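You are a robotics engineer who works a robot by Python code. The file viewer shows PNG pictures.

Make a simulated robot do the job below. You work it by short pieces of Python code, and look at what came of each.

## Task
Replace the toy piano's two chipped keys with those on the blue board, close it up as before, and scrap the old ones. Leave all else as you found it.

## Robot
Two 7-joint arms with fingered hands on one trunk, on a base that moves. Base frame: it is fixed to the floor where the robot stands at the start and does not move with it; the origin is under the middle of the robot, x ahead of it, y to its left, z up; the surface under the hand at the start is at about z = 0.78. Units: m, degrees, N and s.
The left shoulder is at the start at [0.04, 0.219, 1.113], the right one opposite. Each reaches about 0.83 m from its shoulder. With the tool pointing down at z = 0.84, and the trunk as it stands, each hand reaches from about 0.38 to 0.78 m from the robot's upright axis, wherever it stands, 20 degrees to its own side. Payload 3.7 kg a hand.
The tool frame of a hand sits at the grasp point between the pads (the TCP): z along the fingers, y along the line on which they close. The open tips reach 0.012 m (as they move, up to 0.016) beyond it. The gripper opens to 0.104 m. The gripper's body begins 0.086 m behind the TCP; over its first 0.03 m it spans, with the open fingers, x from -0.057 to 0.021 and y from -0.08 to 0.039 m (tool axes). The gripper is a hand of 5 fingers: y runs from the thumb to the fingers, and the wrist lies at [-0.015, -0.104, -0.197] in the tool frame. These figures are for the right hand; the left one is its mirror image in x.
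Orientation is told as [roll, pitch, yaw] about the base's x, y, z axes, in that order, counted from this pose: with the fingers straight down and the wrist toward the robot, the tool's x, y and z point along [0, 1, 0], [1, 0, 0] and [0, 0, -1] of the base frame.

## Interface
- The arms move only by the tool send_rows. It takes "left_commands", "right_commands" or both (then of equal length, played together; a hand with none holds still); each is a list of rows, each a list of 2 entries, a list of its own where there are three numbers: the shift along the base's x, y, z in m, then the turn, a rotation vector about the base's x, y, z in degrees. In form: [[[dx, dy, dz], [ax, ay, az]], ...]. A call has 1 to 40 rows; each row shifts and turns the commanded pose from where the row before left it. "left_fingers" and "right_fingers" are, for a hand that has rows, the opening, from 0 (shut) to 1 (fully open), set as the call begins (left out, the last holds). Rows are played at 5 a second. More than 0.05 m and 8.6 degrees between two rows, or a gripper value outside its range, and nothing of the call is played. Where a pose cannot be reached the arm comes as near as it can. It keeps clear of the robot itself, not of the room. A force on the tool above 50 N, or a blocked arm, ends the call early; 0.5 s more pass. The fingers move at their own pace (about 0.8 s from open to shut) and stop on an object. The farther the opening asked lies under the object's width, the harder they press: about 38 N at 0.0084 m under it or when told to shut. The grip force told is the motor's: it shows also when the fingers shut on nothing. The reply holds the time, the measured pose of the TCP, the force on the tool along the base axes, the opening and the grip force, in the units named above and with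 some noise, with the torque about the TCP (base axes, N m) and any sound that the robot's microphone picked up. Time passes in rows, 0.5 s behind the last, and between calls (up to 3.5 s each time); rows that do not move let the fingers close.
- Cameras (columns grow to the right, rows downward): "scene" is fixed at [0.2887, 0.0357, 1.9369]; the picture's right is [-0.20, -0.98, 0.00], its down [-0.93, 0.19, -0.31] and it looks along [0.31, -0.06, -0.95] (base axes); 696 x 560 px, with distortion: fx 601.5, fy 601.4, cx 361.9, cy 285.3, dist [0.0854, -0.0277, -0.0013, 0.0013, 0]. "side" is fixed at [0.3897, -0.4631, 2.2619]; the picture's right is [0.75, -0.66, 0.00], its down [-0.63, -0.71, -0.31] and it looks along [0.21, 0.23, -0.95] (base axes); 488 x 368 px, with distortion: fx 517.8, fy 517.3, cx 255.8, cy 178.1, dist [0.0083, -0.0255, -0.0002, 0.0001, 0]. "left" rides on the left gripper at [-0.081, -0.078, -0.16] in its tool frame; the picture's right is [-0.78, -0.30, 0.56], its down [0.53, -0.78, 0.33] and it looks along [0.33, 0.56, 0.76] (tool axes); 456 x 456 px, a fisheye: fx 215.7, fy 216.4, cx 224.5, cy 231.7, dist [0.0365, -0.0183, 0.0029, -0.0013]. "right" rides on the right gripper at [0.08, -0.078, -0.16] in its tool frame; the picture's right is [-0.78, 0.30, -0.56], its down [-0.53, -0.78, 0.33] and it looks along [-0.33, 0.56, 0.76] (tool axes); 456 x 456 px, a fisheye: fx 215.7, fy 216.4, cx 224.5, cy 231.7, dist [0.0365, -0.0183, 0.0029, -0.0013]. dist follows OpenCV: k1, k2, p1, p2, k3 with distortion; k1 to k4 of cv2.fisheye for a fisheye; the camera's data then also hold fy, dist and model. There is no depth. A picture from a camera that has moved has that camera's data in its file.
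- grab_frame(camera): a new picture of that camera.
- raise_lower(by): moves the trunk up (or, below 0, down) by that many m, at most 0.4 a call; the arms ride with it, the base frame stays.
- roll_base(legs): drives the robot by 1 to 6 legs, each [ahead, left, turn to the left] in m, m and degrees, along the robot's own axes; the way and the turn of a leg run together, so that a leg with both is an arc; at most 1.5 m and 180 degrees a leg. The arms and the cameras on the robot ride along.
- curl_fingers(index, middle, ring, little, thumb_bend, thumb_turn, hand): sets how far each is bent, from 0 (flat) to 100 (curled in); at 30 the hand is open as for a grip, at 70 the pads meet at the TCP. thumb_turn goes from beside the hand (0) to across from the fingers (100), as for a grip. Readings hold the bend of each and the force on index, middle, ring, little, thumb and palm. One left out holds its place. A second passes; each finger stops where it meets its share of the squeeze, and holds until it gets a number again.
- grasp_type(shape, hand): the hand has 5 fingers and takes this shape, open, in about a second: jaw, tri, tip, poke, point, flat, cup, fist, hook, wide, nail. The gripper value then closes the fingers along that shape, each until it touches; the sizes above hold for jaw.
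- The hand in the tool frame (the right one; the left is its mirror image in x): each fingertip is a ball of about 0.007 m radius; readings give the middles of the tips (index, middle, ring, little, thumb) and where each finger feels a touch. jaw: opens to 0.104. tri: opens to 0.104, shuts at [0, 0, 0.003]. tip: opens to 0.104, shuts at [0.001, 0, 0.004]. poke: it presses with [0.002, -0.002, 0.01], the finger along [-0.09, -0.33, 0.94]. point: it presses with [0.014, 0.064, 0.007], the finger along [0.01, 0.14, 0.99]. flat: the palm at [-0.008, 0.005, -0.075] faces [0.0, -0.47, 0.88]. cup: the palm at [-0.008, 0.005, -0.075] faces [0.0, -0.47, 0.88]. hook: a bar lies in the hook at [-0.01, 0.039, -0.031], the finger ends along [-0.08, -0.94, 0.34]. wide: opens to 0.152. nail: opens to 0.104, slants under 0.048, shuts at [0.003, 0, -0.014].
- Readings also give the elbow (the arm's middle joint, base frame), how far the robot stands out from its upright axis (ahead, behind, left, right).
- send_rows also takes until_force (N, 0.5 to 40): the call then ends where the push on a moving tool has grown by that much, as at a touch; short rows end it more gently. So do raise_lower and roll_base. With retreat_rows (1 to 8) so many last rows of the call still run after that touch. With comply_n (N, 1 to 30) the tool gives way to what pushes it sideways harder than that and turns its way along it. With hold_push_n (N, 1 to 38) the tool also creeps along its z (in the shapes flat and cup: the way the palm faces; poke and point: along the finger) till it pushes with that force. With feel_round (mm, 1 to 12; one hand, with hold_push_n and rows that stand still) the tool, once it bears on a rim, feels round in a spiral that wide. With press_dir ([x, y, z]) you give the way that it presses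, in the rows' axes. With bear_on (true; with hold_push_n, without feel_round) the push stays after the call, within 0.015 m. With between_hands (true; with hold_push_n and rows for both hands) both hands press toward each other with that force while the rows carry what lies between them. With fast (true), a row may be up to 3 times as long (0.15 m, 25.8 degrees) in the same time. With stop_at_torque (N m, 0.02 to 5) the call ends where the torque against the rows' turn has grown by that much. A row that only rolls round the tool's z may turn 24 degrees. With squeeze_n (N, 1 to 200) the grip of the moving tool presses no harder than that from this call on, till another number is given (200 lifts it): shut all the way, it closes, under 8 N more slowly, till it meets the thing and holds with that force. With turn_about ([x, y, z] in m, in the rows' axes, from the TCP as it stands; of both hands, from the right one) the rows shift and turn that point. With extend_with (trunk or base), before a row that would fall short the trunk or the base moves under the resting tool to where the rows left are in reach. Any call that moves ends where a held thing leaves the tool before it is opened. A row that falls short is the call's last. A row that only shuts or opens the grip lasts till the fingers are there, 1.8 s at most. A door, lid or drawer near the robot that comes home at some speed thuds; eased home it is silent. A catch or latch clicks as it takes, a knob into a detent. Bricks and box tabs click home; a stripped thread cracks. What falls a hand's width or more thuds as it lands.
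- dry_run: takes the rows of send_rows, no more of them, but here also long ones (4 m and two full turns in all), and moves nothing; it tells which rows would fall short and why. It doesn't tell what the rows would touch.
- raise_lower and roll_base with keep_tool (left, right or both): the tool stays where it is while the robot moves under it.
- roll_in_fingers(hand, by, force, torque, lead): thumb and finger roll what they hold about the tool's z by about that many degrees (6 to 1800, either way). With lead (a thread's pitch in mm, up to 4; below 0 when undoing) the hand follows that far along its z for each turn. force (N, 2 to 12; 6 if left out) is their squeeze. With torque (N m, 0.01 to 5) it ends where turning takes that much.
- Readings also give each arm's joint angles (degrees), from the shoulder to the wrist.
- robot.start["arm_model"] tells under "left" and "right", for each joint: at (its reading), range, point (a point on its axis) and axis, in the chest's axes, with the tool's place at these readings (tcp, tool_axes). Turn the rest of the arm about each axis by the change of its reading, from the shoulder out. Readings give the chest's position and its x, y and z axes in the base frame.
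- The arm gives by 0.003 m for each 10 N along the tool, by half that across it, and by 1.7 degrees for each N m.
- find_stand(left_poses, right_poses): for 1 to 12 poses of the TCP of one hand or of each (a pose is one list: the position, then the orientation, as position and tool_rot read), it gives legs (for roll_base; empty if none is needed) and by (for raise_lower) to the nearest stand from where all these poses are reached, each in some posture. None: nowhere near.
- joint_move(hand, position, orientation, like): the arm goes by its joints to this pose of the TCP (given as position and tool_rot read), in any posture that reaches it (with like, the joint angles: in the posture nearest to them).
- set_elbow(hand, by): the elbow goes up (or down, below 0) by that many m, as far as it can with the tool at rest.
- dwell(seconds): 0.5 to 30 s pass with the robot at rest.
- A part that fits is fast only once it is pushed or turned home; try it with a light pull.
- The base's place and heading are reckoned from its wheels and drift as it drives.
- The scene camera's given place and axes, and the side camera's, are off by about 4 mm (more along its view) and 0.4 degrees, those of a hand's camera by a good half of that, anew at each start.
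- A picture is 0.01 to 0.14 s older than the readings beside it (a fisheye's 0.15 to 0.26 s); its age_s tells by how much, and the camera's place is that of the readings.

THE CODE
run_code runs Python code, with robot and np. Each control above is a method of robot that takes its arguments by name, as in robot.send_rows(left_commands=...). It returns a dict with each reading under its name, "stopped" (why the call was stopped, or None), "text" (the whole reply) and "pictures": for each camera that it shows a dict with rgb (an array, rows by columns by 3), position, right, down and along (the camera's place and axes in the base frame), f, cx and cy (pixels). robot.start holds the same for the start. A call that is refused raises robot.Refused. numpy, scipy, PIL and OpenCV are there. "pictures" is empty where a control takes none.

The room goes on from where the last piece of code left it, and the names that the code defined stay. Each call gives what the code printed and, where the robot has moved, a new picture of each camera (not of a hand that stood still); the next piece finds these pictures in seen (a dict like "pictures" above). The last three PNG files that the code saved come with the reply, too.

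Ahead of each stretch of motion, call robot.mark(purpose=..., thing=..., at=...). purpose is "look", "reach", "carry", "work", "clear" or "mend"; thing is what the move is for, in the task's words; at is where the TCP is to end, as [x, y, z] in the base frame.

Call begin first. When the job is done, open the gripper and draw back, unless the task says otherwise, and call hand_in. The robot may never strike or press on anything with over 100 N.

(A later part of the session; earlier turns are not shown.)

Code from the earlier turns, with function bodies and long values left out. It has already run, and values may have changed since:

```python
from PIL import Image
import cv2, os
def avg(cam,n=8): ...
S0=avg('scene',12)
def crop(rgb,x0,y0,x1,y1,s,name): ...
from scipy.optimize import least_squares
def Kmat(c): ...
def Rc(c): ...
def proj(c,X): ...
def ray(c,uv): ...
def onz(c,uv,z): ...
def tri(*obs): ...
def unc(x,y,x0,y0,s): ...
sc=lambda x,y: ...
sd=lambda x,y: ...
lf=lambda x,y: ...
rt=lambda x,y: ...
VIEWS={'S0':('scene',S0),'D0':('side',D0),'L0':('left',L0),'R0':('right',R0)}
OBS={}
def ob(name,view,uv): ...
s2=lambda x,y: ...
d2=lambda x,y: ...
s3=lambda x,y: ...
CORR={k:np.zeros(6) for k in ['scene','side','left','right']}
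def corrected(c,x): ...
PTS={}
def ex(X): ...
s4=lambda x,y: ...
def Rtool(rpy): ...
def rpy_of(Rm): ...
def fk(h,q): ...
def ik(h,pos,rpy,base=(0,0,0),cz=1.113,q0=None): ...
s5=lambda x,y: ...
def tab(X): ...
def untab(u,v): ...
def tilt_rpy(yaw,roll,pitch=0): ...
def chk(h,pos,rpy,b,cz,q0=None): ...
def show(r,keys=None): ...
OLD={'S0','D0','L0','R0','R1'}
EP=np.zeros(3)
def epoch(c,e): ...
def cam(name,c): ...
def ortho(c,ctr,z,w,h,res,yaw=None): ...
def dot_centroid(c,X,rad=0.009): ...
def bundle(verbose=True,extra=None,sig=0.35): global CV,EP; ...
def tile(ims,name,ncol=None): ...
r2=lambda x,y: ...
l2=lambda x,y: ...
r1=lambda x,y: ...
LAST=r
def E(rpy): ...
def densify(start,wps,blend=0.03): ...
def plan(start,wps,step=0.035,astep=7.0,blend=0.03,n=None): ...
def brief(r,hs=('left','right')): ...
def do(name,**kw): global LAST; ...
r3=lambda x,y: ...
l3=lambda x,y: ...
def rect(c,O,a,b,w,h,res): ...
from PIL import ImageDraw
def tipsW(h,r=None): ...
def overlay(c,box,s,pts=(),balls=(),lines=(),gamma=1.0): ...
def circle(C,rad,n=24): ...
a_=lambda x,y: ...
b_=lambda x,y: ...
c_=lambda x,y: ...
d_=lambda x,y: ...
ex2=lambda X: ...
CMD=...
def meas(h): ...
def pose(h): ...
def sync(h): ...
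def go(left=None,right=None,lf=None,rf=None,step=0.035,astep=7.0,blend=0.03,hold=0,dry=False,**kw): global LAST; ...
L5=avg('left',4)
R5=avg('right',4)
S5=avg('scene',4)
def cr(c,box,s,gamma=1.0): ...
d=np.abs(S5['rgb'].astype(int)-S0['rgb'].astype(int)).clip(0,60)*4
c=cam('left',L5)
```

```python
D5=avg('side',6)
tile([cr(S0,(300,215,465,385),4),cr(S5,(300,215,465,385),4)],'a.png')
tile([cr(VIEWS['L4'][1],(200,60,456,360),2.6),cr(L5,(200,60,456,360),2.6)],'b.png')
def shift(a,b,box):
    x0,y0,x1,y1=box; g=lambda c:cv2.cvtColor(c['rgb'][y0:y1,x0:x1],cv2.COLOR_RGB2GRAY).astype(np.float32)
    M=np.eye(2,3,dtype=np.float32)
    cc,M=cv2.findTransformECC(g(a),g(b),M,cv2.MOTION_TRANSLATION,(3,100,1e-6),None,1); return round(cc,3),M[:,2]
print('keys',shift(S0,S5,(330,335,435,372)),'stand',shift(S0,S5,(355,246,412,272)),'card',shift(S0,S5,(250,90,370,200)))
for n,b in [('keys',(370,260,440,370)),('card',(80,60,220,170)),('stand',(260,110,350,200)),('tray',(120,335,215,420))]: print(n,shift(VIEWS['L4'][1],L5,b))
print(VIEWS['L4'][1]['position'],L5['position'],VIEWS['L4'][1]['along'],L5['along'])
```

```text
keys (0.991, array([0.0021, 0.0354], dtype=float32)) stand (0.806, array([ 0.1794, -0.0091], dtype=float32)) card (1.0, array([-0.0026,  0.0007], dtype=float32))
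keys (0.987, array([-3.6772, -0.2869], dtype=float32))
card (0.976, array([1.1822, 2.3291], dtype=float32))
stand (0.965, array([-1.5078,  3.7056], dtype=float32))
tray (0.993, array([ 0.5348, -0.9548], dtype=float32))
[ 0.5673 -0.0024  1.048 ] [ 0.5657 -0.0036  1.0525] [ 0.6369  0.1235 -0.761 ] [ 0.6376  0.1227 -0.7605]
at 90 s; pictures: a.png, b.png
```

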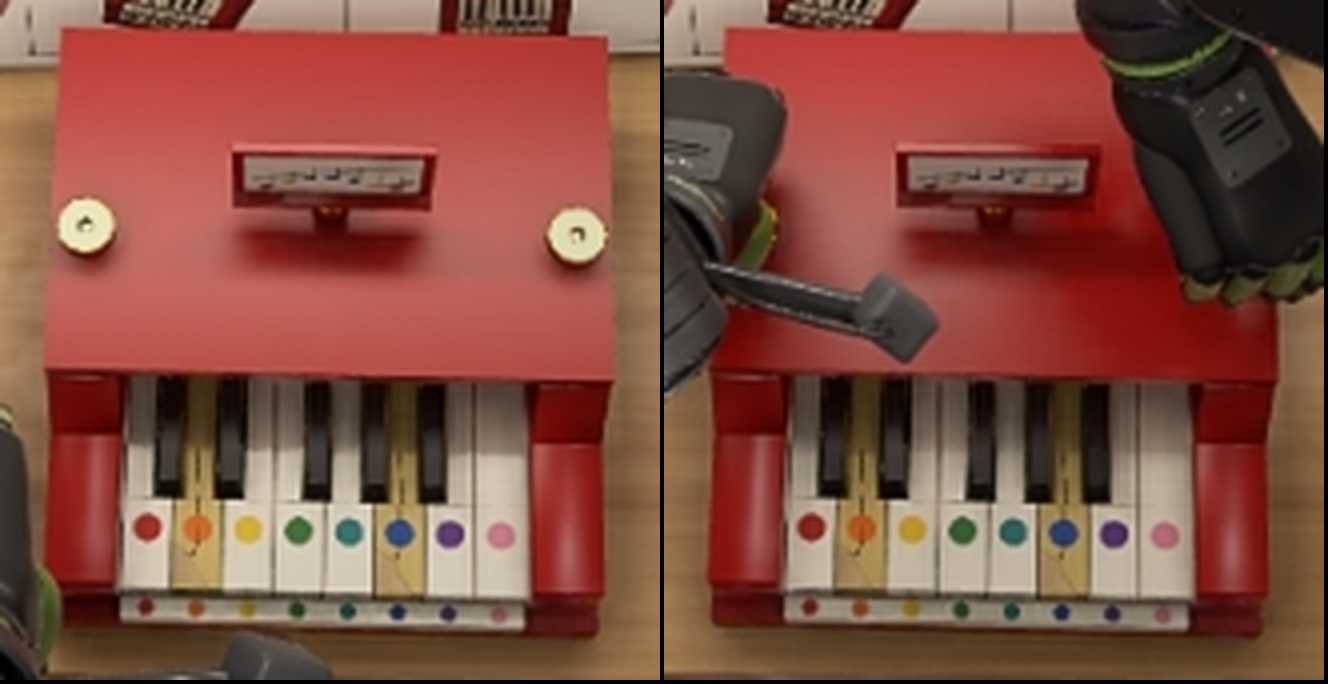

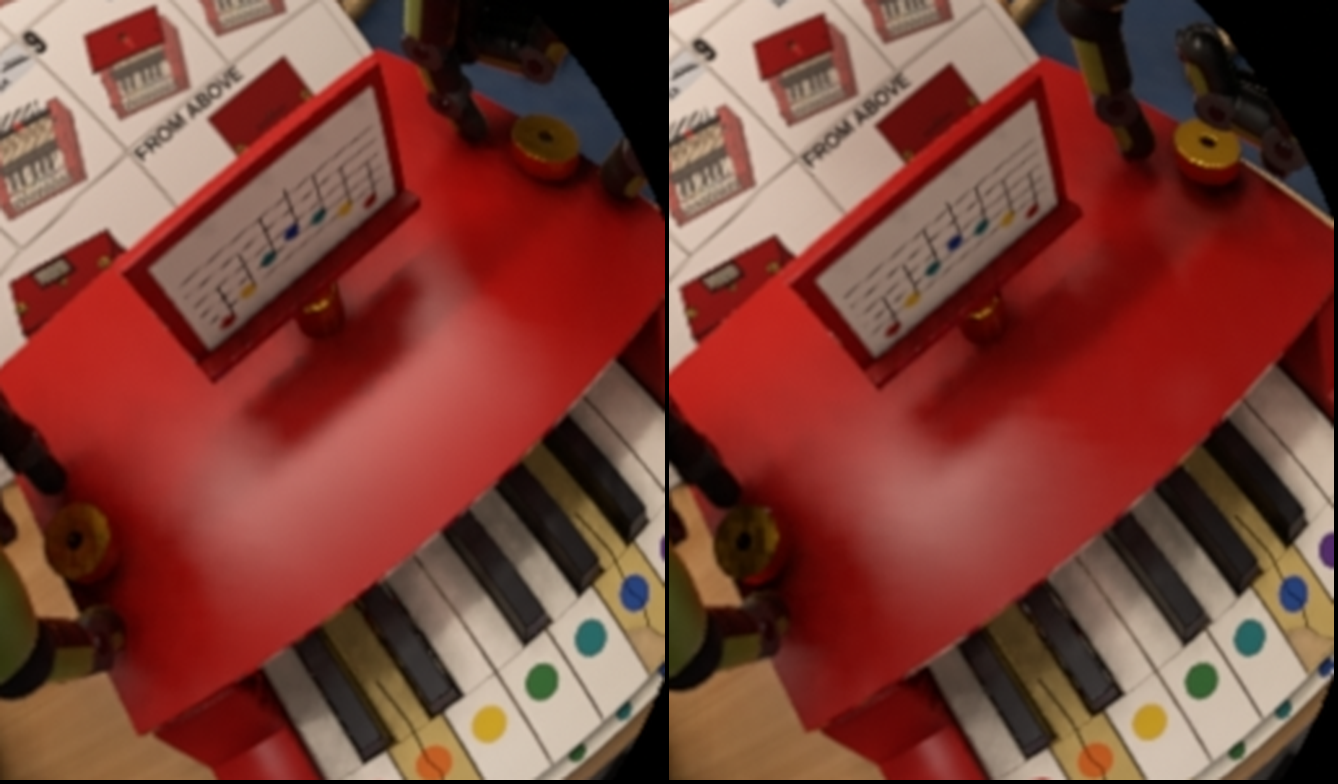

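```python
r5=lambda x,y:unc(x,y,0,230,4); r5b=lambda x,y:unc(x,y,0,50,5); l5=lambda x,y:unc(x,y,200,60,4)
ob('nutR_1','R5',r5(877,163)); ob('nutR_1','L5',l5(829,218)); ob('nutL','L5',l5(120,834)); ob('nutL','R5',r5(1196,784)); ob('lidBR','R5',r5(402,304)); ob('cardBR','R5',r5(227,190))
ob('lidFL','R5',r5(1290,497)); ob('lidFL','L5',l5(212,1125)); ob('ledgeL','L5',l5(325,600)); ob('ledgeR','L5',l5(638,328))
for k,p in {'green':(1154,333),'yellow':(1175,381),'red':(1214,467)}.items(): ob(k,'R5',r5(*p))
for k,p in {'noDot':(237,176),'noHole':(253,337),'noHam':(331,650),'boardFL':(1111,696)}.items(): ob(k,'R5',r5b(*p))
import inspect
def bundle(verbose=True,extra=None,sig=0.35):
    global CV,EP
    names=[k for k in OBS if len(OBS[k])>=2]; cams=list(CORR); hv=[v for v in VIEWS if VIEWS[v][0] in('left','right') and any(v in OBS[k] for k in names)]
    def mk(v,C,H,e):
        c=corrected(VIEWS[v][1],C[VIEWS[v][0]]+H.get(v,0)); return epoch(c,e) if (v in OLD or VIEWS[v][0] in('scene','side')) else c
    X0=[PTS[k] if k in PTS else tri(*[(mk(v,CORR,{},EP),uv) for v,uv in OBS[k].items()])[0] for k in names]
    x0=np.r_[np.concatenate([CORR[c] for c in cams]),EP,np.concatenate([HH.get(v,np.zeros(6)) for v in hv]),np.ravel(X0)]; n0=27+6*len(hv)
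    def unpack(x):
        C={c:x[6*i:6*i+6] for i,c in enumerate(cams)}; e=x[24:27]; H={v:x[27+6*i:33+6*i] for i,v in enumerate(hv)}
        return C,e,H,{v:mk(v,C,H,e) for v in VIEWS},dict(zip(names,x[n0:].reshape(-1,3)))
    def f(x):
        C,e,H,V,X=unpack(x); r=[]
        for v in VIEWS:
            ks=[k for k in names if v in OBS[k]]
            if ks: r.append(((proj(V[v],[X[k] for k in ks])-np.array([OBS[k][v] for k in ks]))/sig).ravel())
        for c in cams: r.append(C[c]/(np.array([.003,.003,.006,.005,.005,.005])*(1 if c in('scene','side') else .6)))
        r.append(e/np.array([.004,.004,.005]))
        for v in hv: r.append(H[v]/np.array([.0008]*3+[.0015]*3))
        for h,c0,Xs,uvs in TIPOBS: r.append(((proj(corrected(c0,C[h]),Xs)-uvs)/0.9).ravel())
        if extra: r.append(np.array(extra(X)))
        return np.concatenate(r)
    s=least_squares(f,x0,x_scale=1e-3,loss='soft_l1',f_scale=2.0,max_nfev=15)
    C,e,H,V,X=unpack(s.x); CORR.update(C); PTS.update(X); HH.update(H); CV=V; EP=e
    for c in cams: print(c,np.round(C[c][:3]*1e3,1),np.round(np.degrees(C[c][3:]),2))
    print('epoch',e,'tips',[np.round(proj(corrected(c0,C[h]),Xs)-uvs,1).tolist() for h,c0,Xs,uvs in TIPOBS])
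    if verbose:
        for k in names:
            if verbose is True or k in verbose: print(k,X[k],'max res',max((round(float(np.linalg.norm(proj(V[v],X[k])[0]-uv)),1),v) for v,uv in OBS[k].items()))
HH={}
def toolcam(h):
    c=dict(robot.start['pictures'][h]); c=dict(seen[h]) if h in seen else c
    return c
def camtool(h,c,r):
    Rt=Rtool(r[h+'_tool_rot']); d=dict(c); d['position']=Rt.T@(np.array(c['position'])-np.array(r[h+'_position']))
    for k in('right','down','along'): d[k]=Rt.T@np.array(c[k])
    return d
CT={h:camtool(h,robot.start['pictures'][h],robot.start) for h in('left','right')}
for h in CT: print(h,CT[h]['position'],CT[h]['along'], camtool(h,{'left':L5,'right':R5}[h],LAST)['position'])
tipsT=np.array([[0,0.0303,0.0042],[0,-0.031,0.0028]])
TIPOBS=[('right',CT['right'],tipsT,np.array([a_(347,146),a_(226,489)])),('left',CT['left'],tipsT,np.array([b_(842,136),b_(966,483)]))]
bundle(['nutL','nutR','nutR_1','lidFL','lidFR','lidBL','lidBR','red','pink','green','pTL','pTR','ledgeL','ledgeR','cardBL','cardBR','boardFL','noDot','noHole','noHam','nbHam'],ex2)
```

```text
left [-0.0816 -0.0783 -0.1586] [0.3353 0.5562 0.7604] [-0.0801 -0.0769 -0.1611]
right [ 0.0826 -0.0787 -0.1577] [-0.334   0.5556  0.7613] [ 0.0804 -0.0784 -0.158 ]
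scene [ 0.8 -1.2 10.2] [ 0.12  0.5  -0.24]
side [-0.6  0.4 -1.7] [ 0.12 -0.02  0.22]
left [-0.8  1.9  0.3] [ 0.17 -0.22  0.21]
right [ 2.4  1.  -5.4] [ 0.07 -0.14  0.02]
epoch [-0.0025 -0.0007 -0.0007] tips [[[0.4, -0.2], [1.3, -1.0]], [[0.6, 0.6], [-0.3, 0.8]]]
nutL [0.6675 0.0436 0.8914] max res (0.6, 'R4')
nutR [ 0.6174 -0.1746  0.8913] max res (0.4, 'L4')
lidFL [0.6083 0.0741 0.878 ] max res (42.0, 'R5')
lidFR [ 0.5504 -0.1772  0.8776] max res (0.9, 'R0')
lidBL [0.772  0.0374 0.8782] max res (0.7, 'D0')
lidBR [ 0.7155 -0.2139  0.8777] max res (0.9, 'D0')
red [0.5375 0.0431 0.8289] max res (0.2, 'R5')
pink [ 0.5007 -0.1177  0.8289] max res (0.2, 'R4')
green [ 0.5217 -0.0258  0.8287] max res (0.3, 'L4')
nbHam [ 0.8289 -0.3375  0.8278] max res (0.5, 'L0')
noDot [ 0.6384 -0.5555  0.8074] max res (0.1, 'S0')
noHole [ 0.6527 -0.475   0.8058] max res (0.1, 'S0')
noHam [ 0.6746 -0.3489  0.8279] max res (0.5, 'R0')
cardBL [0.8121 0.1413 0.7888] max res (0.5, 'D0')
cardBR [ 0.7365 -0.2679  0.7898] max res (0.7, 'D0')
boardFL [ 0.4481 -0.2474  0.7915] max res (0.9, 'S0')
pTL [ 0.667  -0.0258  0.9557] max res (0.8, 'S0')
pTR [ 0.6478 -0.1122  0.9557] max res (0.7, 'R2')
ledgeL [ 0.6585 -0.0235  0.9031] max res (1.0, 'R3')
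ledgeR [ 0.6393 -0.1109  0.9025] max res (0.7, 'L3')
nutR_1 [ 0.6181 -0.1742  0.8936] max res (0.1, 'R5')
at 90 s; pictures: none, as the robot has not moved
```

```python
CT['right']['position']=np.array([0.0805,-0.078,-0.16]); CT['left']['position']=np.array([-0.0805,-0.078,-0.16])
OBS['lidFL'].pop('R5')
bundle(['nutL','nutR','nutR_1','lidFL','red','pink','noHam'],ex2)
def grid(c,box,s,gamma=.6,step=10):
    im=Image.fromarray(overlay(c,box,s,gamma=gamma)); d=ImageDraw.Draw(im)
    for x in range(-(-box[0]//step)*step,box[2],step):
        for y in range(-(-box[1]//step)*step,box[3],step):
            u,v=(x-box[0]+.5)*s-.5,(y-box[1]+.5)*s-.5; d.line([u-2,v,u+2,v],fill=(0,255,255)); d.line([u,v-2,u,v+2],fill=(0,255,255))
        d.text(((x-box[0]+.5)*s-8,0),str(x),fill=(255,255,255))
    for y in range(-(-box[1]//step)*step,box[3],step): d.text((0,(y-box[1]+.5)*s-5),str(y),fill=(255,255,255))
    return np.array(im)
def mir(c): d=dict(c); d['rgb']=np.ascontiguousarray(c['rgb'][:,::-1][:,6:]); return d   # u -> 449-u
tile([grid(VIEWS['R3'][1],(190,230,260,320),7),grid(mir(VIEWS['L3'][1]),(190,230,260,320),7),grid(R5,(190,230,260,320),7),grid(mir(L5),(190,230,260,320),7)],'a.png',2)
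```

```text
scene [ 0.9 -0.8 14. ] [ 0.17  0.49 -0.22]
side [-0.9  0.4  2.6] [0.15 0.01 0.22]
left [0.2 2.  1.2] [ 0.21 -0.28  0.19]
right [ 1.1  1.  -4.3] [ 0.12 -0.11  0.07]
epoch [-0.0016 -0.0008 -0.0009] tips [[[-1.3, -0.2], [-0.8, -0.9]], [[1.1, 0.5], [0.4, 0.7]]]
nutL [0.6668 0.0431 0.8911] max res (0.4, 'R4')
nutR [ 0.617  -0.1741  0.891 ] max res (0.4, 'R4')
lidFL [0.6084 0.0738 0.877 ] max res (0.8, 'R0')
red [0.5374 0.0426 0.8288] max res (0.3, 'R5')
pink [ 0.5007 -0.1175  0.8289] max res (0.2, 'R4')
noHam [ 0.6742 -0.3482  0.8272] max res (0.6, 'R0')
nutR_1 [ 0.6177 -0.1741  0.893 ] max res (0.1, 'L5')
at 90 s; pictures: a.png
```

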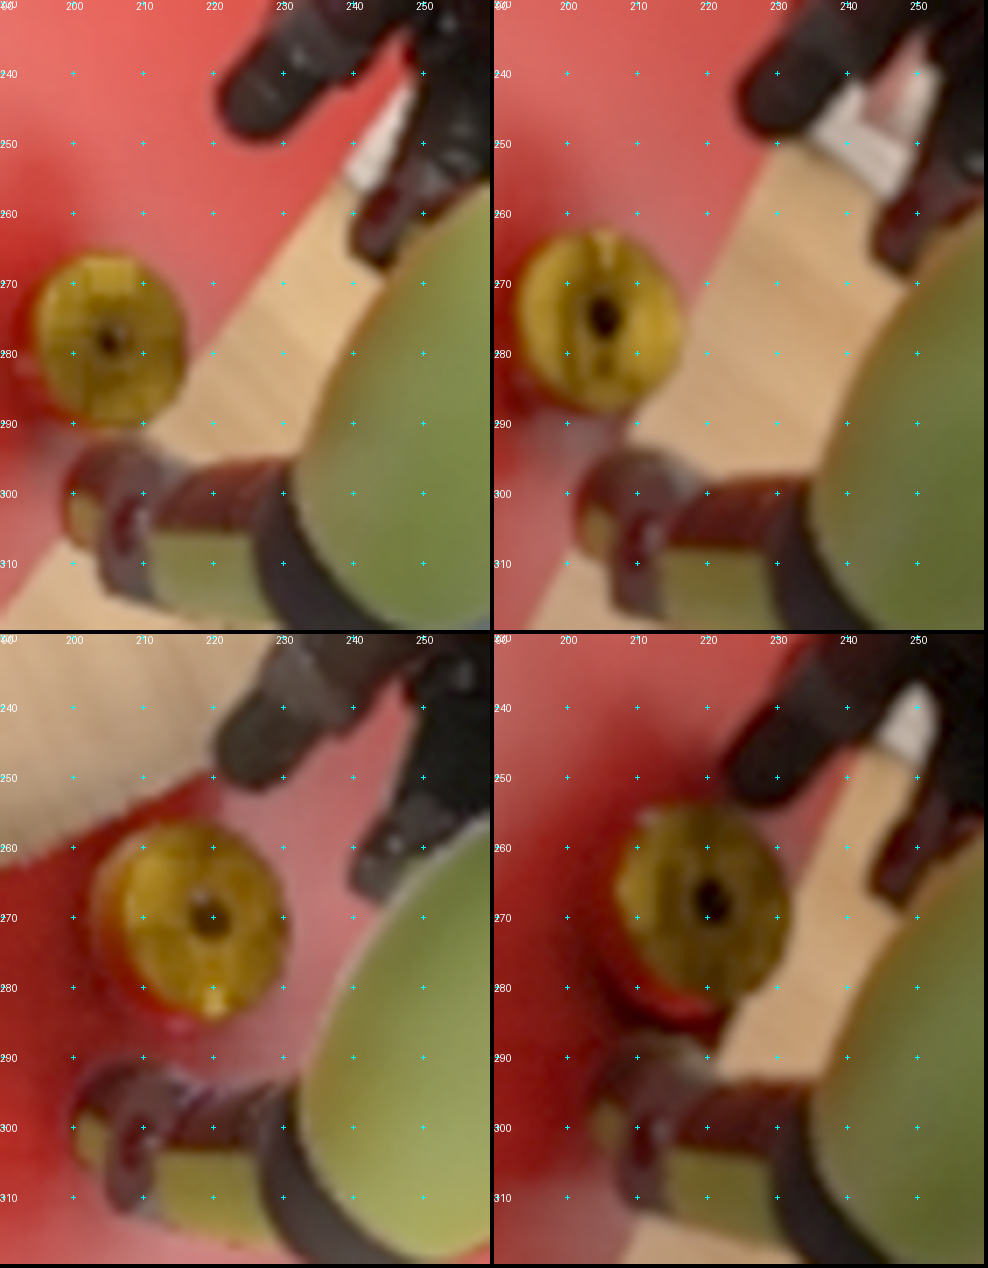

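```python
CMD['left']=[np.array([0.6660,0.0452,0.8910]),np.array([0,0,-20.])]
CMD['right']=[np.array([0.6171,-0.1755,0.8931]),np.array([0,0,204.3])]
def spinrows(ang,shift,n):
    w=np.ones(n); w[0]=0.55; w[-1]=0.4; w[-2]=0.8; w/=w.sum()
    return [[(np.array(shift)*a).tolist(),[0,0,float(ang*a)]] for a in w]
Z=[[0,0,0],[0,0,0]]
def spin(spec,n,fingers=None,pre=0,post=0,quiet=False,**kw):
    global LAST
    a={}
    for h,(ang,sh) in spec.items():
        a[h+'_commands']=[Z]*pre+spinrows(ang,sh,n)+[Z]*post
        if fingers is not None: a[h+'_fingers']=fingers[h] if isinstance(fingers,dict) else fingers
    LAST=robot.send_rows(**a,**kw)
    if LAST['stopped'] is None:
        for h,(ang,sh) in spec.items(): CMD[h]=[CMD[h][0]+np.array(sh),CMD[h][1]+[0,0,ang]]
    else: print('STOPPED',LAST['stopped'])
    for h in spec:
        print(' ',LAST['clock'],h[0],'d',np.round((meas(h)[0]-CMD[h][0])*1e3,1),'z %.4f'%CMD[h][0][2],LAST[h+'_tool_rot'],'F',LAST.get(h+'_mean force',LAST[h+'_contact_force']),'T',LAST[h+'_torque'],'gap',LAST[h+'_finger_gap'],'ff',LAST[h+'_finger forces'][0],LAST[h+'_finger forces'][4],'q6',LAST[h+'_joint angles'][5],'el v %.2f'%tab(LAST[h+'_elbow'])[1])
    std=('clock','left_','right_','trunk travel','robot x','stands out','chest ','left joints','right joints')
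    for l in LAST['text'].split('\n'):
        if not l.startswith(std): print('  >>',l)
    return LAST
print(robot.dry_run(left_commands=[[[0,0,0],[0,0,-65]]]*2,right_commands=[[[0,0,0],[0,0,-102]]]*2)['text'])
robot.mark(purpose="work",thing="both thumb nuts: unscrew",at=[0.6172,-0.1750,0.893])
spin({'left':(-125,[0.0003,-0.0028,-0.0005]),'right':(-199.3,[0.0002,0.0005,-0.0005])},13,fingers=0.37)
L6=avg('left',3); R6=avg('right',3)
tile([grid(R6,(190,230,260,320),7),grid(mir(L6),(190,230,260,320),7)],'a.png',2)
```

```text
every row is in reach
left fingertips at the last pose, as now bent (base frame): [[0.646, 0.032, 0.889], [0.674, 0.038, 0.939], [0.685, 0.026, 0.947], [0.691, 0.017, 0.954], [0.688, 0.057, 0.889]]
right fingertips at the last pose, as now bent (base frame): [[0.643, -0.177, 0.888], [0.613, -0.186, 0.94], [0.61, -0.202, 0.949], [0.609, -0.214, 0.955], [0.587, -0.177, 0.89]]
  92.8 l d [ 1.1 -1.5  1.9] z 0.8905 [0.0, -0.3, -144.9] F [0.6, 0.2, 0.1] T [-0.02, 0.02, -0.02] gap 0.0396 ff 0.1 0.0 q6 -106.9 el v 0.31
  92.8 r d [-1.6 -2.1  0.2] z 0.8926 [-0.3, 0.5, 5.1] F [0.0, -0.2, 0.0] T [0.01, -0.01, -0.02] gap 0.038 ff 0.0 0.0 q6 -70.1 el v -0.37
at 93 s; pictures: scene, right, left, side, a.png
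```

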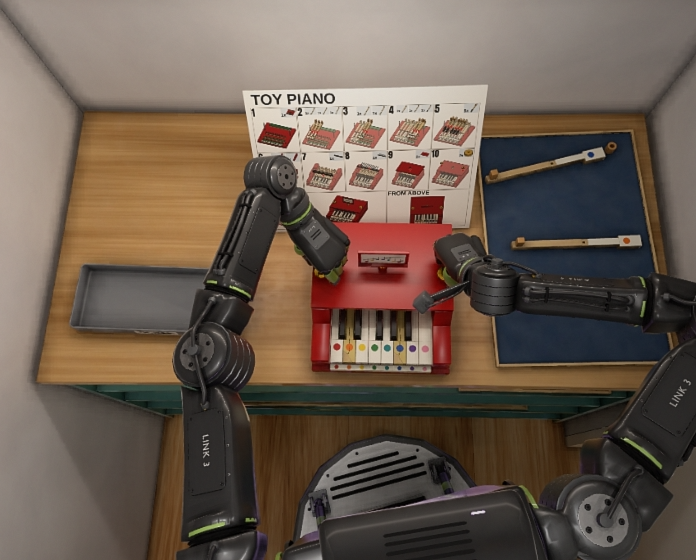

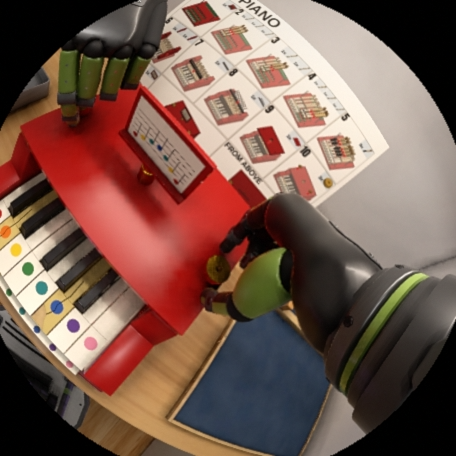

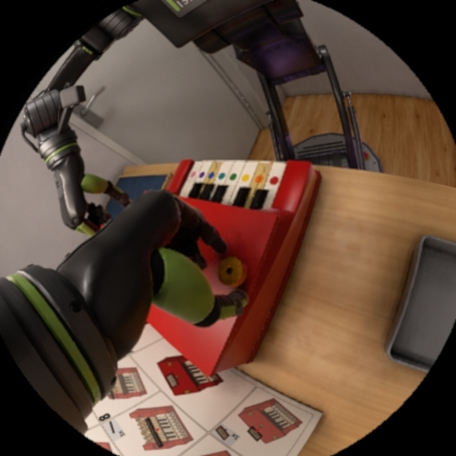

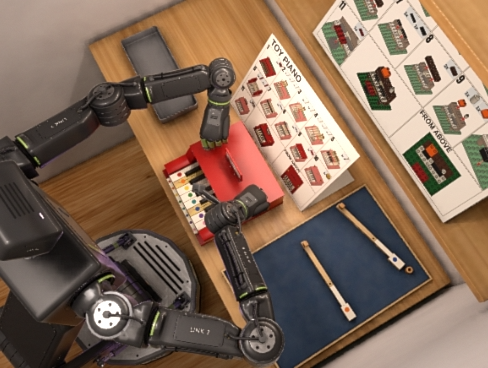

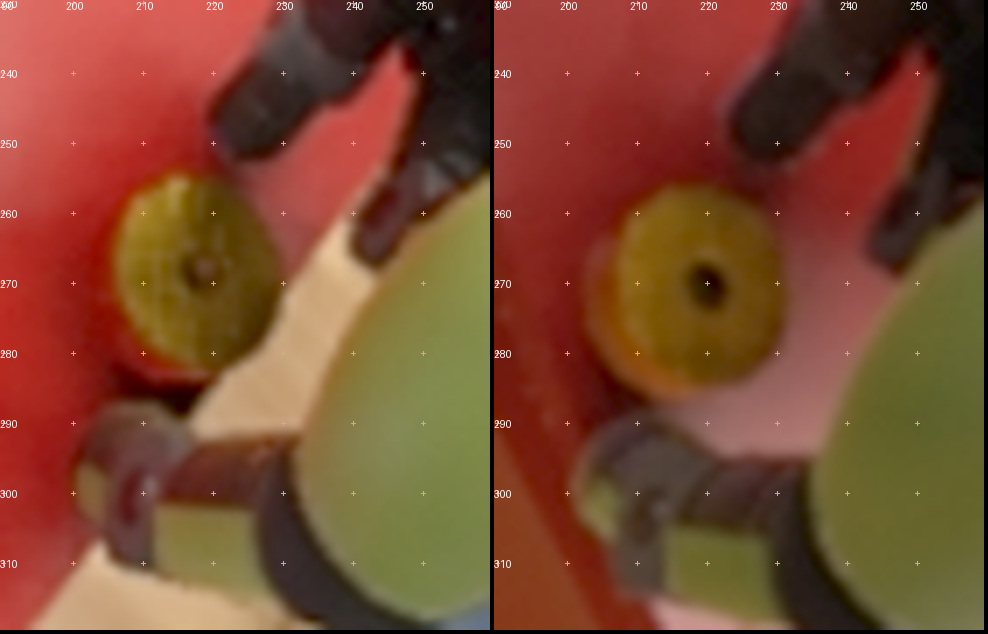

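```python
do('send_rows',left_commands=[[[-0.001,0.0015,-0.001],[0,0,0]],Z,Z,Z],right_commands=[[[0.0012,0.0018,0],[0.3,-0.5,0]],Z,Z,Z],left_fingers=0,right_fingers=0,squeeze_n=10)
print(LAST['left_fingertips'][0],LAST['left_fingertips'][4],LAST['right_fingertips'][0],LAST['right_fingertips'][4])
CMD['left'][0]=np.array([0.6664,0.0426,0.8908]); CMD['right'][0]=np.array([0.6172,-0.1750,0.8928])
```

```text
t 94.1 stopped: None
  left [0.667, 0.0428, 0.8914] [0.0, -0.3, -144.8] F [-1.4, 0.0, 0.3] T [-0.01, -0.03, 0.01] gap 0.0237 grip 7.6 ff [4.4, 0.0, 0.0, 0.0, 3.4, 0.0]
    q [81.2, 0.0, -73.3, 33.0, 105.8, -106.7, -110.6] elbow(tab) [0.438 0.317 1.089] chest z 1.1308
  right [0.6177, -0.1749, 0.8922] [-0.1, -0.1, 5.1] F [-0.2, 1.8, 0.3] T [0.02, 0.01, 0.05] gap 0.021 grip 9.6 ff [9.9, 0.0, 0.0, 0.0, 9.9, 0.1]
    q [90.7, 57.7, -99.4, 125.4, 49.1, -69.8, 74.7] elbow(tab) [ 0.488 -0.369  1.131] chest z 1.1308
  >> left_mean force: [-0.23, 0.04, 0.42]
  >> left_touch: [[0.0005, 0.0137, 0.0048], -, -, -, [0.0021, -0.0143, 0.0027]]
  >> right_mean force: [0.27, 0.55, 0.25]
  >> right_touch: [[-0.0008, 0.0118, 0.0048], -, -, -, [-0.0018, -0.0145, 0.0026]]
  >> left joints allow a turn about the tool's z of: [10.0, -270.0]
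  >> right joints allow a turn about the tool's z of: [110.0, -220.0]
[-0.0005, 0.0178, 0.0047] [0.0, -0.0199, 0.0033] [-0.0002, 0.0168, 0.0045] [0.0002, -0.0187, 0.0027]
at 94 s; pictures: scene, right, left, side
```

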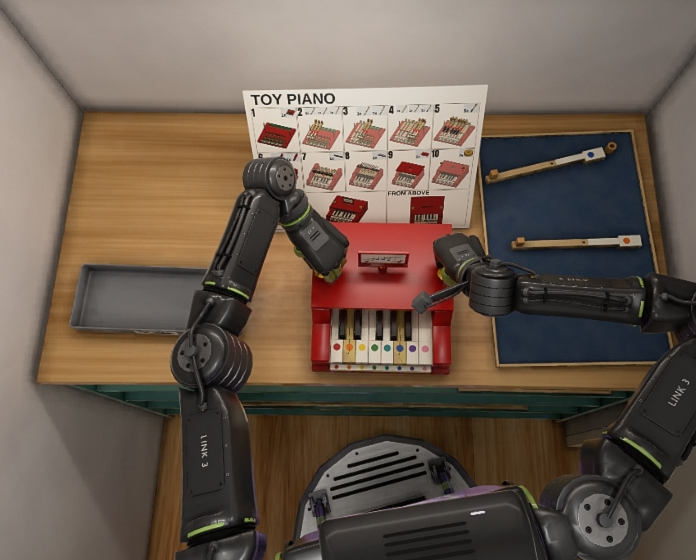

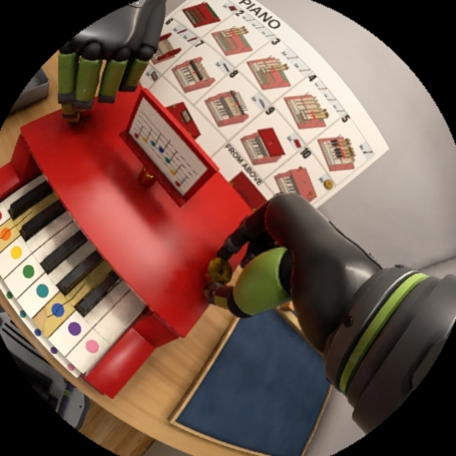

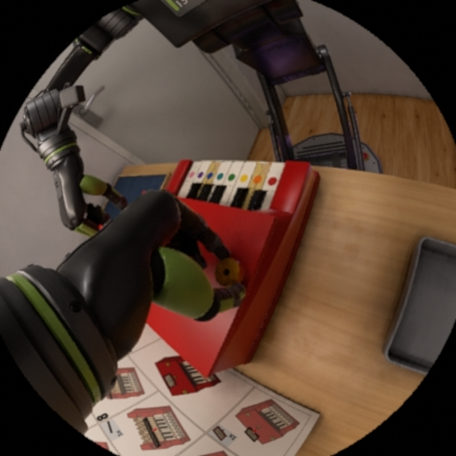

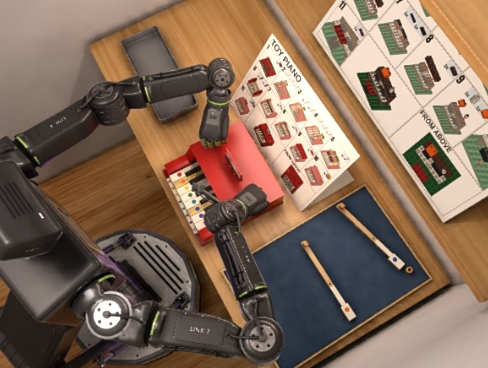

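```python
TURN={'left':0.,'right':920.}
spin({'left':(170,[0,0,0.0005]),'right':(170,[0,0,0.0015])},12,pre=1,post=3,fingers=0,squeeze_n=10)
for h in TURN: TURN[h]+=170
def piano_shift():
    s=avg('scene',3); return shift(S0,s,(330,340,435,372))
print(piano_shift(), LAST.get('left_touch'),LAST.get('right_touch'))
```

```text
97.5 l d [ 1.8 -0.3  2.1] z 0.8913 [-0.7, -0.2, 25.1] F [4.97, -1.92, 0.52] T [0.01, -0.05, -0.05] gap 0.0215 ff 10.0 6.9 q6 -103.9 el v 0.39
  97.5 r d [-0.8 -0.8 -0.8] z 0.8943 [-0.5, -0.4, 175.1] F [-2.44, -1.54, 0.31] T [0.0, 0.01, -0.02] gap 0.0193 ff 11.1 8.4 q6 -108.7 el v -0.23
(0.99, array([0.0302, 0.0279], dtype=float32)) [[0.0004, 0.013, 0.0047], None, None, None, [-0.0006, -0.0116, 0.0027]] [[0.0002, 0.0133, 0.0032], None, None, None, [0.0017, -0.013, 0.0029]]
at 97 s; pictures: scene, right, left, side
```

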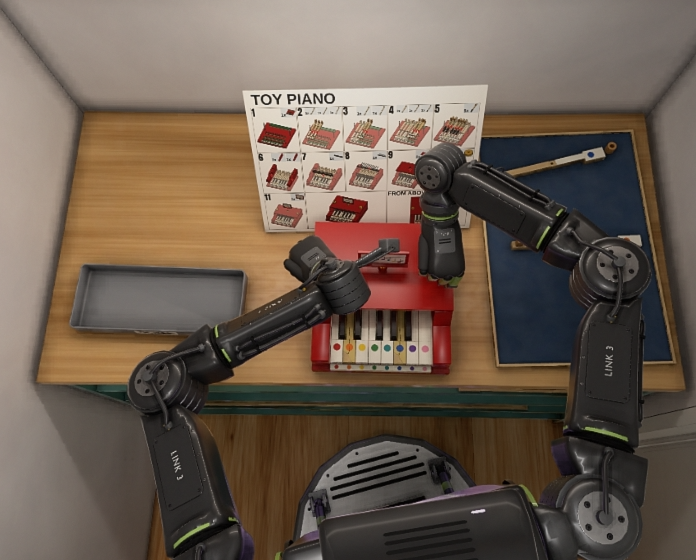

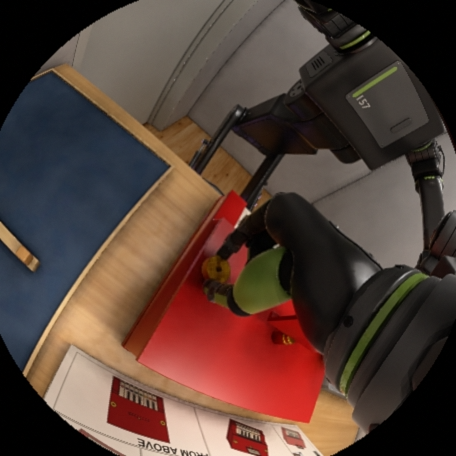

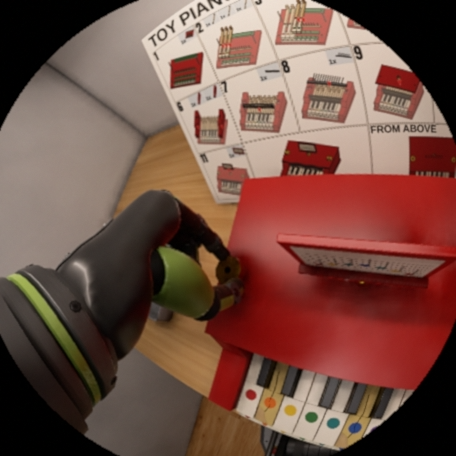

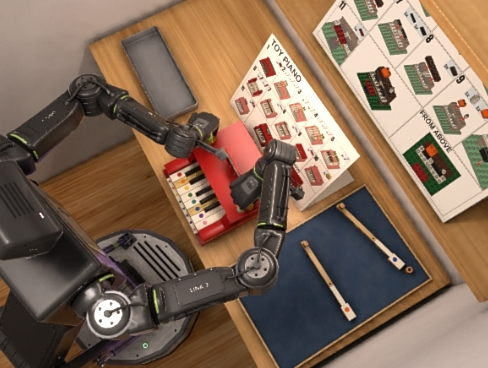

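```python
z0=meas('right')[0][2]
do('send_rows',left_commands=[[[0.0015,-0.0006,0],[0,0,0]],Z,Z,Z,Z],right_commands=[[[-0.0008,-0.0005,0.001],[0,0,0]],[[0,0,0.001],[0,0,0]],Z,Z,Z])
CMD['left'][0]+=[0.0015,-0.0006,0]; CMD['right'][0]+=[-0.0008,-0.0005,0.002]
```

```text
t 98.5 stopped: None
  left [0.6686, 0.0421, 0.8936] [-0.5, -0.3, 25.3] F [3.4, 0.1, 1.4] T [0.01, 0.0, 0.03] gap 0.021 grip 10.1 ff [9.6, 0.0, 0.1, 0.0, 7.6, 0.0]
    q [73.5, 13.5, -77.7, 95.8, 36.8, -104.1, 93.7] elbow(tab) [0.404 0.385 1.051] chest z 1.1324
  right [0.6171, -0.1766, 0.8935] [-0.3, 0.0, 175.2] F [-0.6, 0.3, -3.8] T [-0.01, 0.01, -0.01] gap 0.0189 grip 9.7 ff [10.0, 0.0, 0.0, 0.0, 8.8, 0.0]
    q [88.8, 31.0, -95.6, 69.8, 118.8, -108.8, -130.3] elbow(tab) [ 0.547 -0.234  1.126] chest z 1.1324
  >> left_mean force: [2.83, -0.77, 1.85]
  >> left_touch: [[-0.0012, 0.0128, 0.0041], -, -, -, [-0.0009, -0.0128, 0.0033]]
  >> right_mean force: [-1.25, 0.09, -3.77]
  >> right_touch: [[0.0003, 0.0126, 0.0038], -, -, -, [0.0011, -0.0134, 0.0024]]
  >> left joints allow a turn about the tool's z of: [180.0, -100.0]
  >> right joints allow a turn about the tool's z of: [280.0, -50.0]
at 99 s; pictures: scene, side
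```

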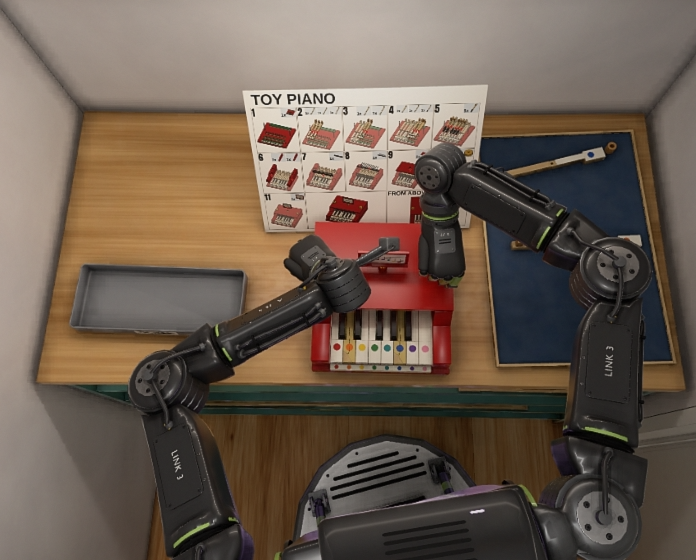

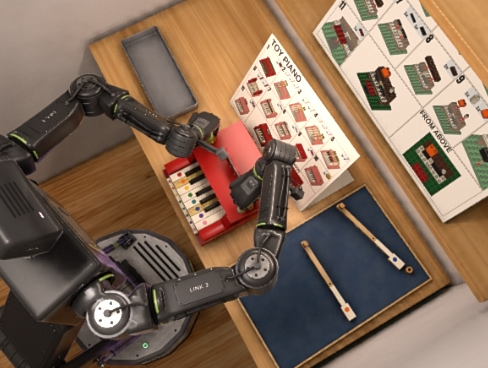

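```python
spin({'left':(-170,[-0.0015,0.0006,0]),'right':(-170,[0.0008,0.0005,-0.0025])},10,pre=1,fingers=0.37)
L7=avg('left',3); R7=avg('right',3)
tile([grid(R6,(190,230,260,320),6),grid(mir(L6),(190,230,260,320),6),grid(R7,(190,230,260,320),6),grid(mir(L7),(190,230,260,320),6)],'a.png',2)
def resect(name,c0,ref,refc,boxes):
    # ref: picture with known camera refc; boxes: (3D point, half size) patches tracked into c0
    c=cam(name,c0); X=[];U=[]
    for P,hs in boxes:
        u0=proj(refc,P)[0]; u1=proj(c,P)[0]
        g=lambda im,u:cv2.getRectSubPix(cv2.cvtColor(im,cv2.COLOR_RGB2GRAY).astype(np.float32),(2*hs+1,2*hs+1),(float(u[0]),float(u[1])))
        try:
            for it in range(2):
                cc,M=cv2.findTransformECC(g(ref['rgb'],u0),g(c0['rgb'],u1),np.eye(2,3,dtype=np.float32),cv2.MOTION_TRANSLATION,(3,60,1e-5),None,1); u1=u1+M[:,2]
            if cc>0.85: X.append(P);U.append(u1)
        except cv2.error: pass
    return fitcam(c,X,U)
def fitcam(c,X,U,sp=0.0012,sr=0.003):
    f=lambda x:np.r_[((proj(corrected(c,x),X)-np.array(U))/0.25).ravel(),x/np.array([sp]*3+[sr]*3)]
    s=least_squares(f,np.zeros(6),x_scale=1e-3,loss='soft_l1'); d=corrected(c,s.x); d['n']=len(X); d['rms']=float(np.sqrt(np.mean((proj(d,X)-np.array(U))**2))); return d
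def dotcam(name,c0,ks):
    c=cam(name,c0); return fitcam(c,[PTS[k] for k in ks],[dot_centroid(c,PTS[k]) for k in ks])
print(shift(R6,R7,(20,230,130,370)),shift(R6,R7,(125,110,210,200)),shift(L6,L7,(185,165,290,215)),shift(L6,L7,(215,350,260,385)))
```

```text
102.6 l d [-1.1  1.9  0.2] z 0.8913 [-0.1, -0.6, -144.8] F [0.1, 0.5, -0.5] T [0.01, 0.02, 0.0] gap 0.0387 ff 0.0 0.0 q6 -106.6 el v 0.32
  102.6 r d [-0.8 -0.5 -0.9] z 0.8938 [-0.1, -0.2, 4.8] F [-0.3, 0.2, 0.7] T [0.01, 0.01, 0.01] gap 0.0378 ff 0.1 0.0 q6 -72.7 el v -0.37
(0.989, array([0.4735, 1.5288], dtype=float32)) (0.987, array([1.6763, 2.1429], dtype=float32)) (0.987, array([0.3619, 0.3289], dtype=float32)) (0.981, array([-2.4238,  1.0491], dtype=float32))
at 103 s; pictures: scene, right, left, side, a.png
```

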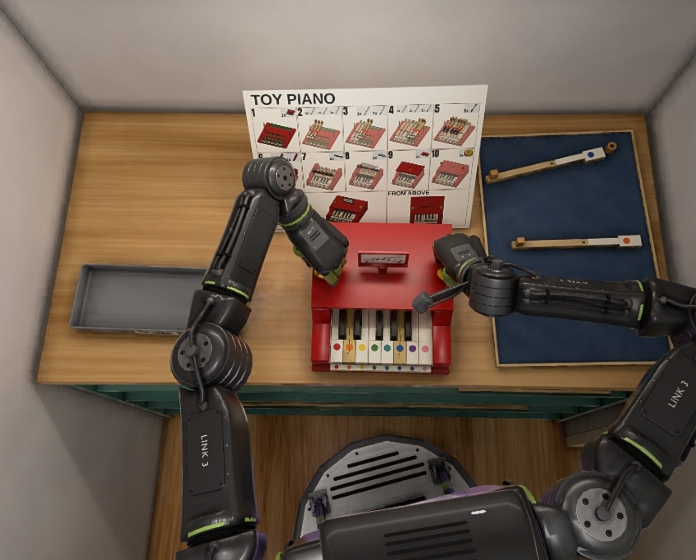

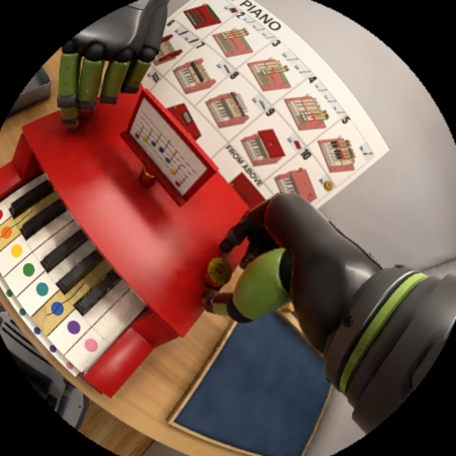

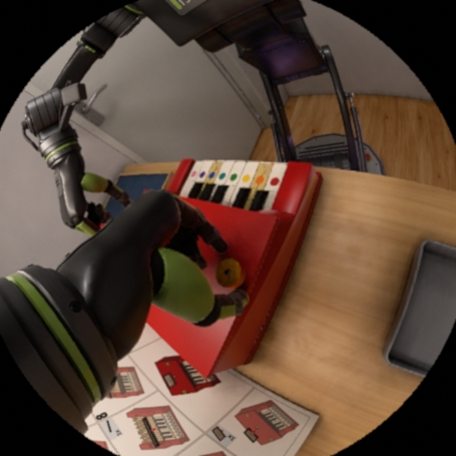

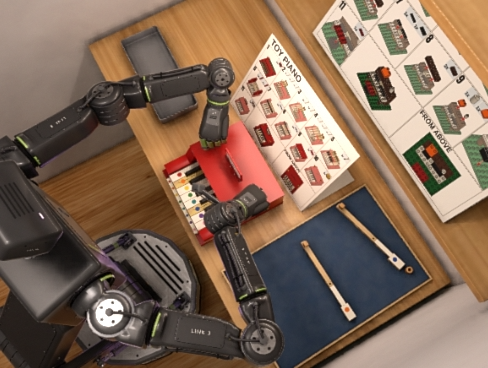

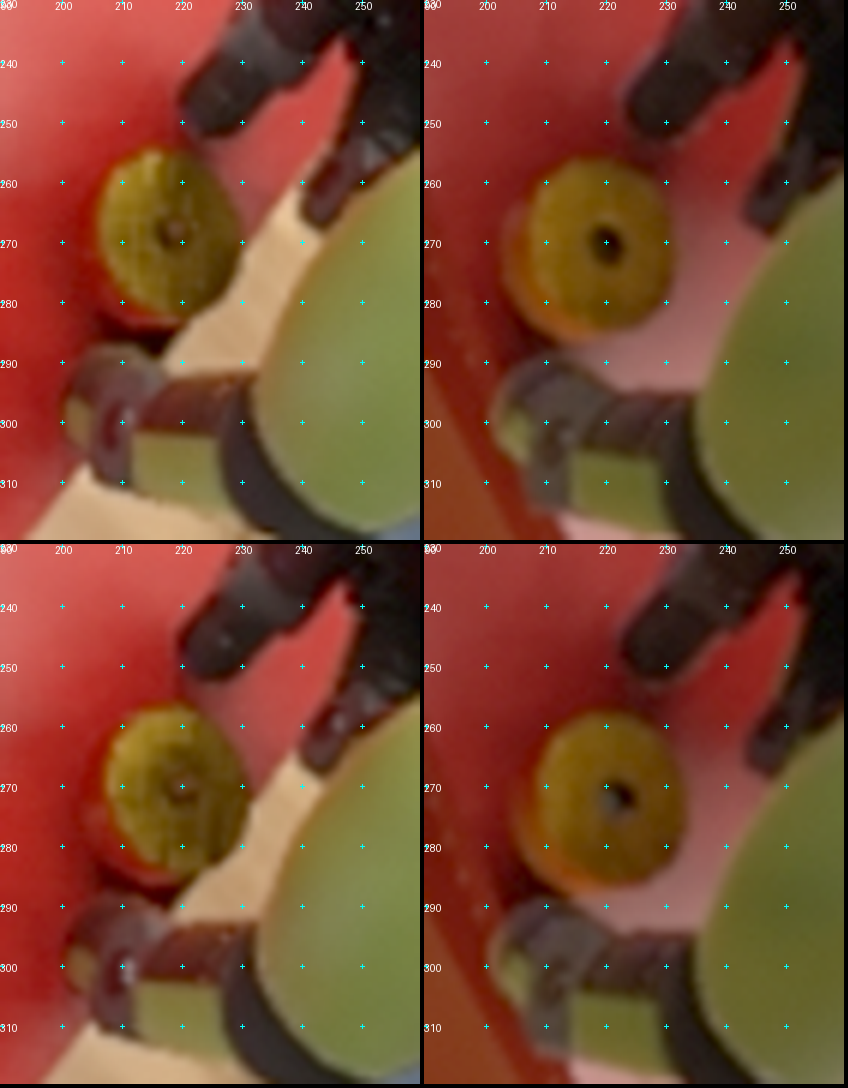

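```python
ORB={'left':np.array([0.002,-0.0007,0]),'right':np.array([-0.001,-0.0005,0])}
PULL={'left':0.003,'right':0.0025}
def undo_stroke(hs,rise=0.00047,ang=170):
    global LAST
    a={}
    for h in hs:
        rows=spinrows(ang,ORB[h]+[0,0,rise],12)
        for i in(-1,-2): rows[i][0][2]+=PULL[h]/2
        a[h+'_commands']=[Z]+rows+[Z]*3; a[h+'_fingers']=0
    LAST=robot.send_rows(**a,squeeze_n=10)
    if LAST['stopped']: print('STOP',LAST['stopped']); return None
    out={}
    for h in hs:
        CMD[h]=[CMD[h][0]+ORB[h]+[0,0,rise+PULL[h]],CMD[h][1]+[0,0,ang]]; TURN[h]+=ang
        F=LAST[h+'_mean force']; out[h]=F[2]<-1.0
        print(LAST['clock'],h[0],TURN[h],'z',LAST[h+'_position'][2],'F',F,'gap',LAST[h+'_finger_gap'],'touch z',[t and t[2] for t in LAST.get(h+'_touch',[None]*5)][::4])
    return out
def back_stroke(hs,ang=170):
    spin({h:(-ang,-ORB[h]-[0,0,PULL[h]]) for h in hs},10,pre=1,fingers=0.37)
for k in range(4):
    o=undo_stroke(['left','right'])
    if not o or not all(o.values()): print('check',o); break
    back_stroke(['left','right'])
L8=avg('left',3); R8=avg('right',3)
tile([grid(R8,(190,230,260,320),6),grid(mir(L8),(190,230,260,320),6)],'a.png',2); print(piano_shift())
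```

```text
106.7 l 340.0 z 0.8914 F [3.44, 0.02, -3.5] gap 0.0199 touch z [0.0041, 0.0034]
106.7 r 1260.0 z 0.8935 F [-2.31, -0.59, -3.21] gap 0.0175 touch z [0.0053, 0.0033]
  111.3 l d [-0.6  0.8 -0.2] z 0.8918 [-0.2, -0.3, -145.1] F [0.0, 0.0, 0.7] T [-0.02, -0.01, -0.04] gap 0.0391 ff 0.0 0.0 q6 -105.8 el v 0.32
  111.3 r d [-0.5 -1.1 -1.1] z 0.8943 [0.0, -0.1, 5.1] F [0.5, 0.7, -0.3] T [0.02, -0.02, -0.02] gap 0.0372 ff 0.0 0.0 q6 -73.0 el v -0.37
115.5 l 510.0 z 0.8934 F [1.61, -0.18, -0.49] gap 0.0181 touch z [0.004, 0.0028]
115.5 r 1430.0 z 0.8949 F [-2.14, -3.78, -1.35] gap 0.0176 touch z [0.0046, 0.0033]
check {'left': False, 'right': True}
(0.991, array([0.0027, 0.0398], dtype=float32))
at 116 s; pictures: scene, right, left, side, a.png
```

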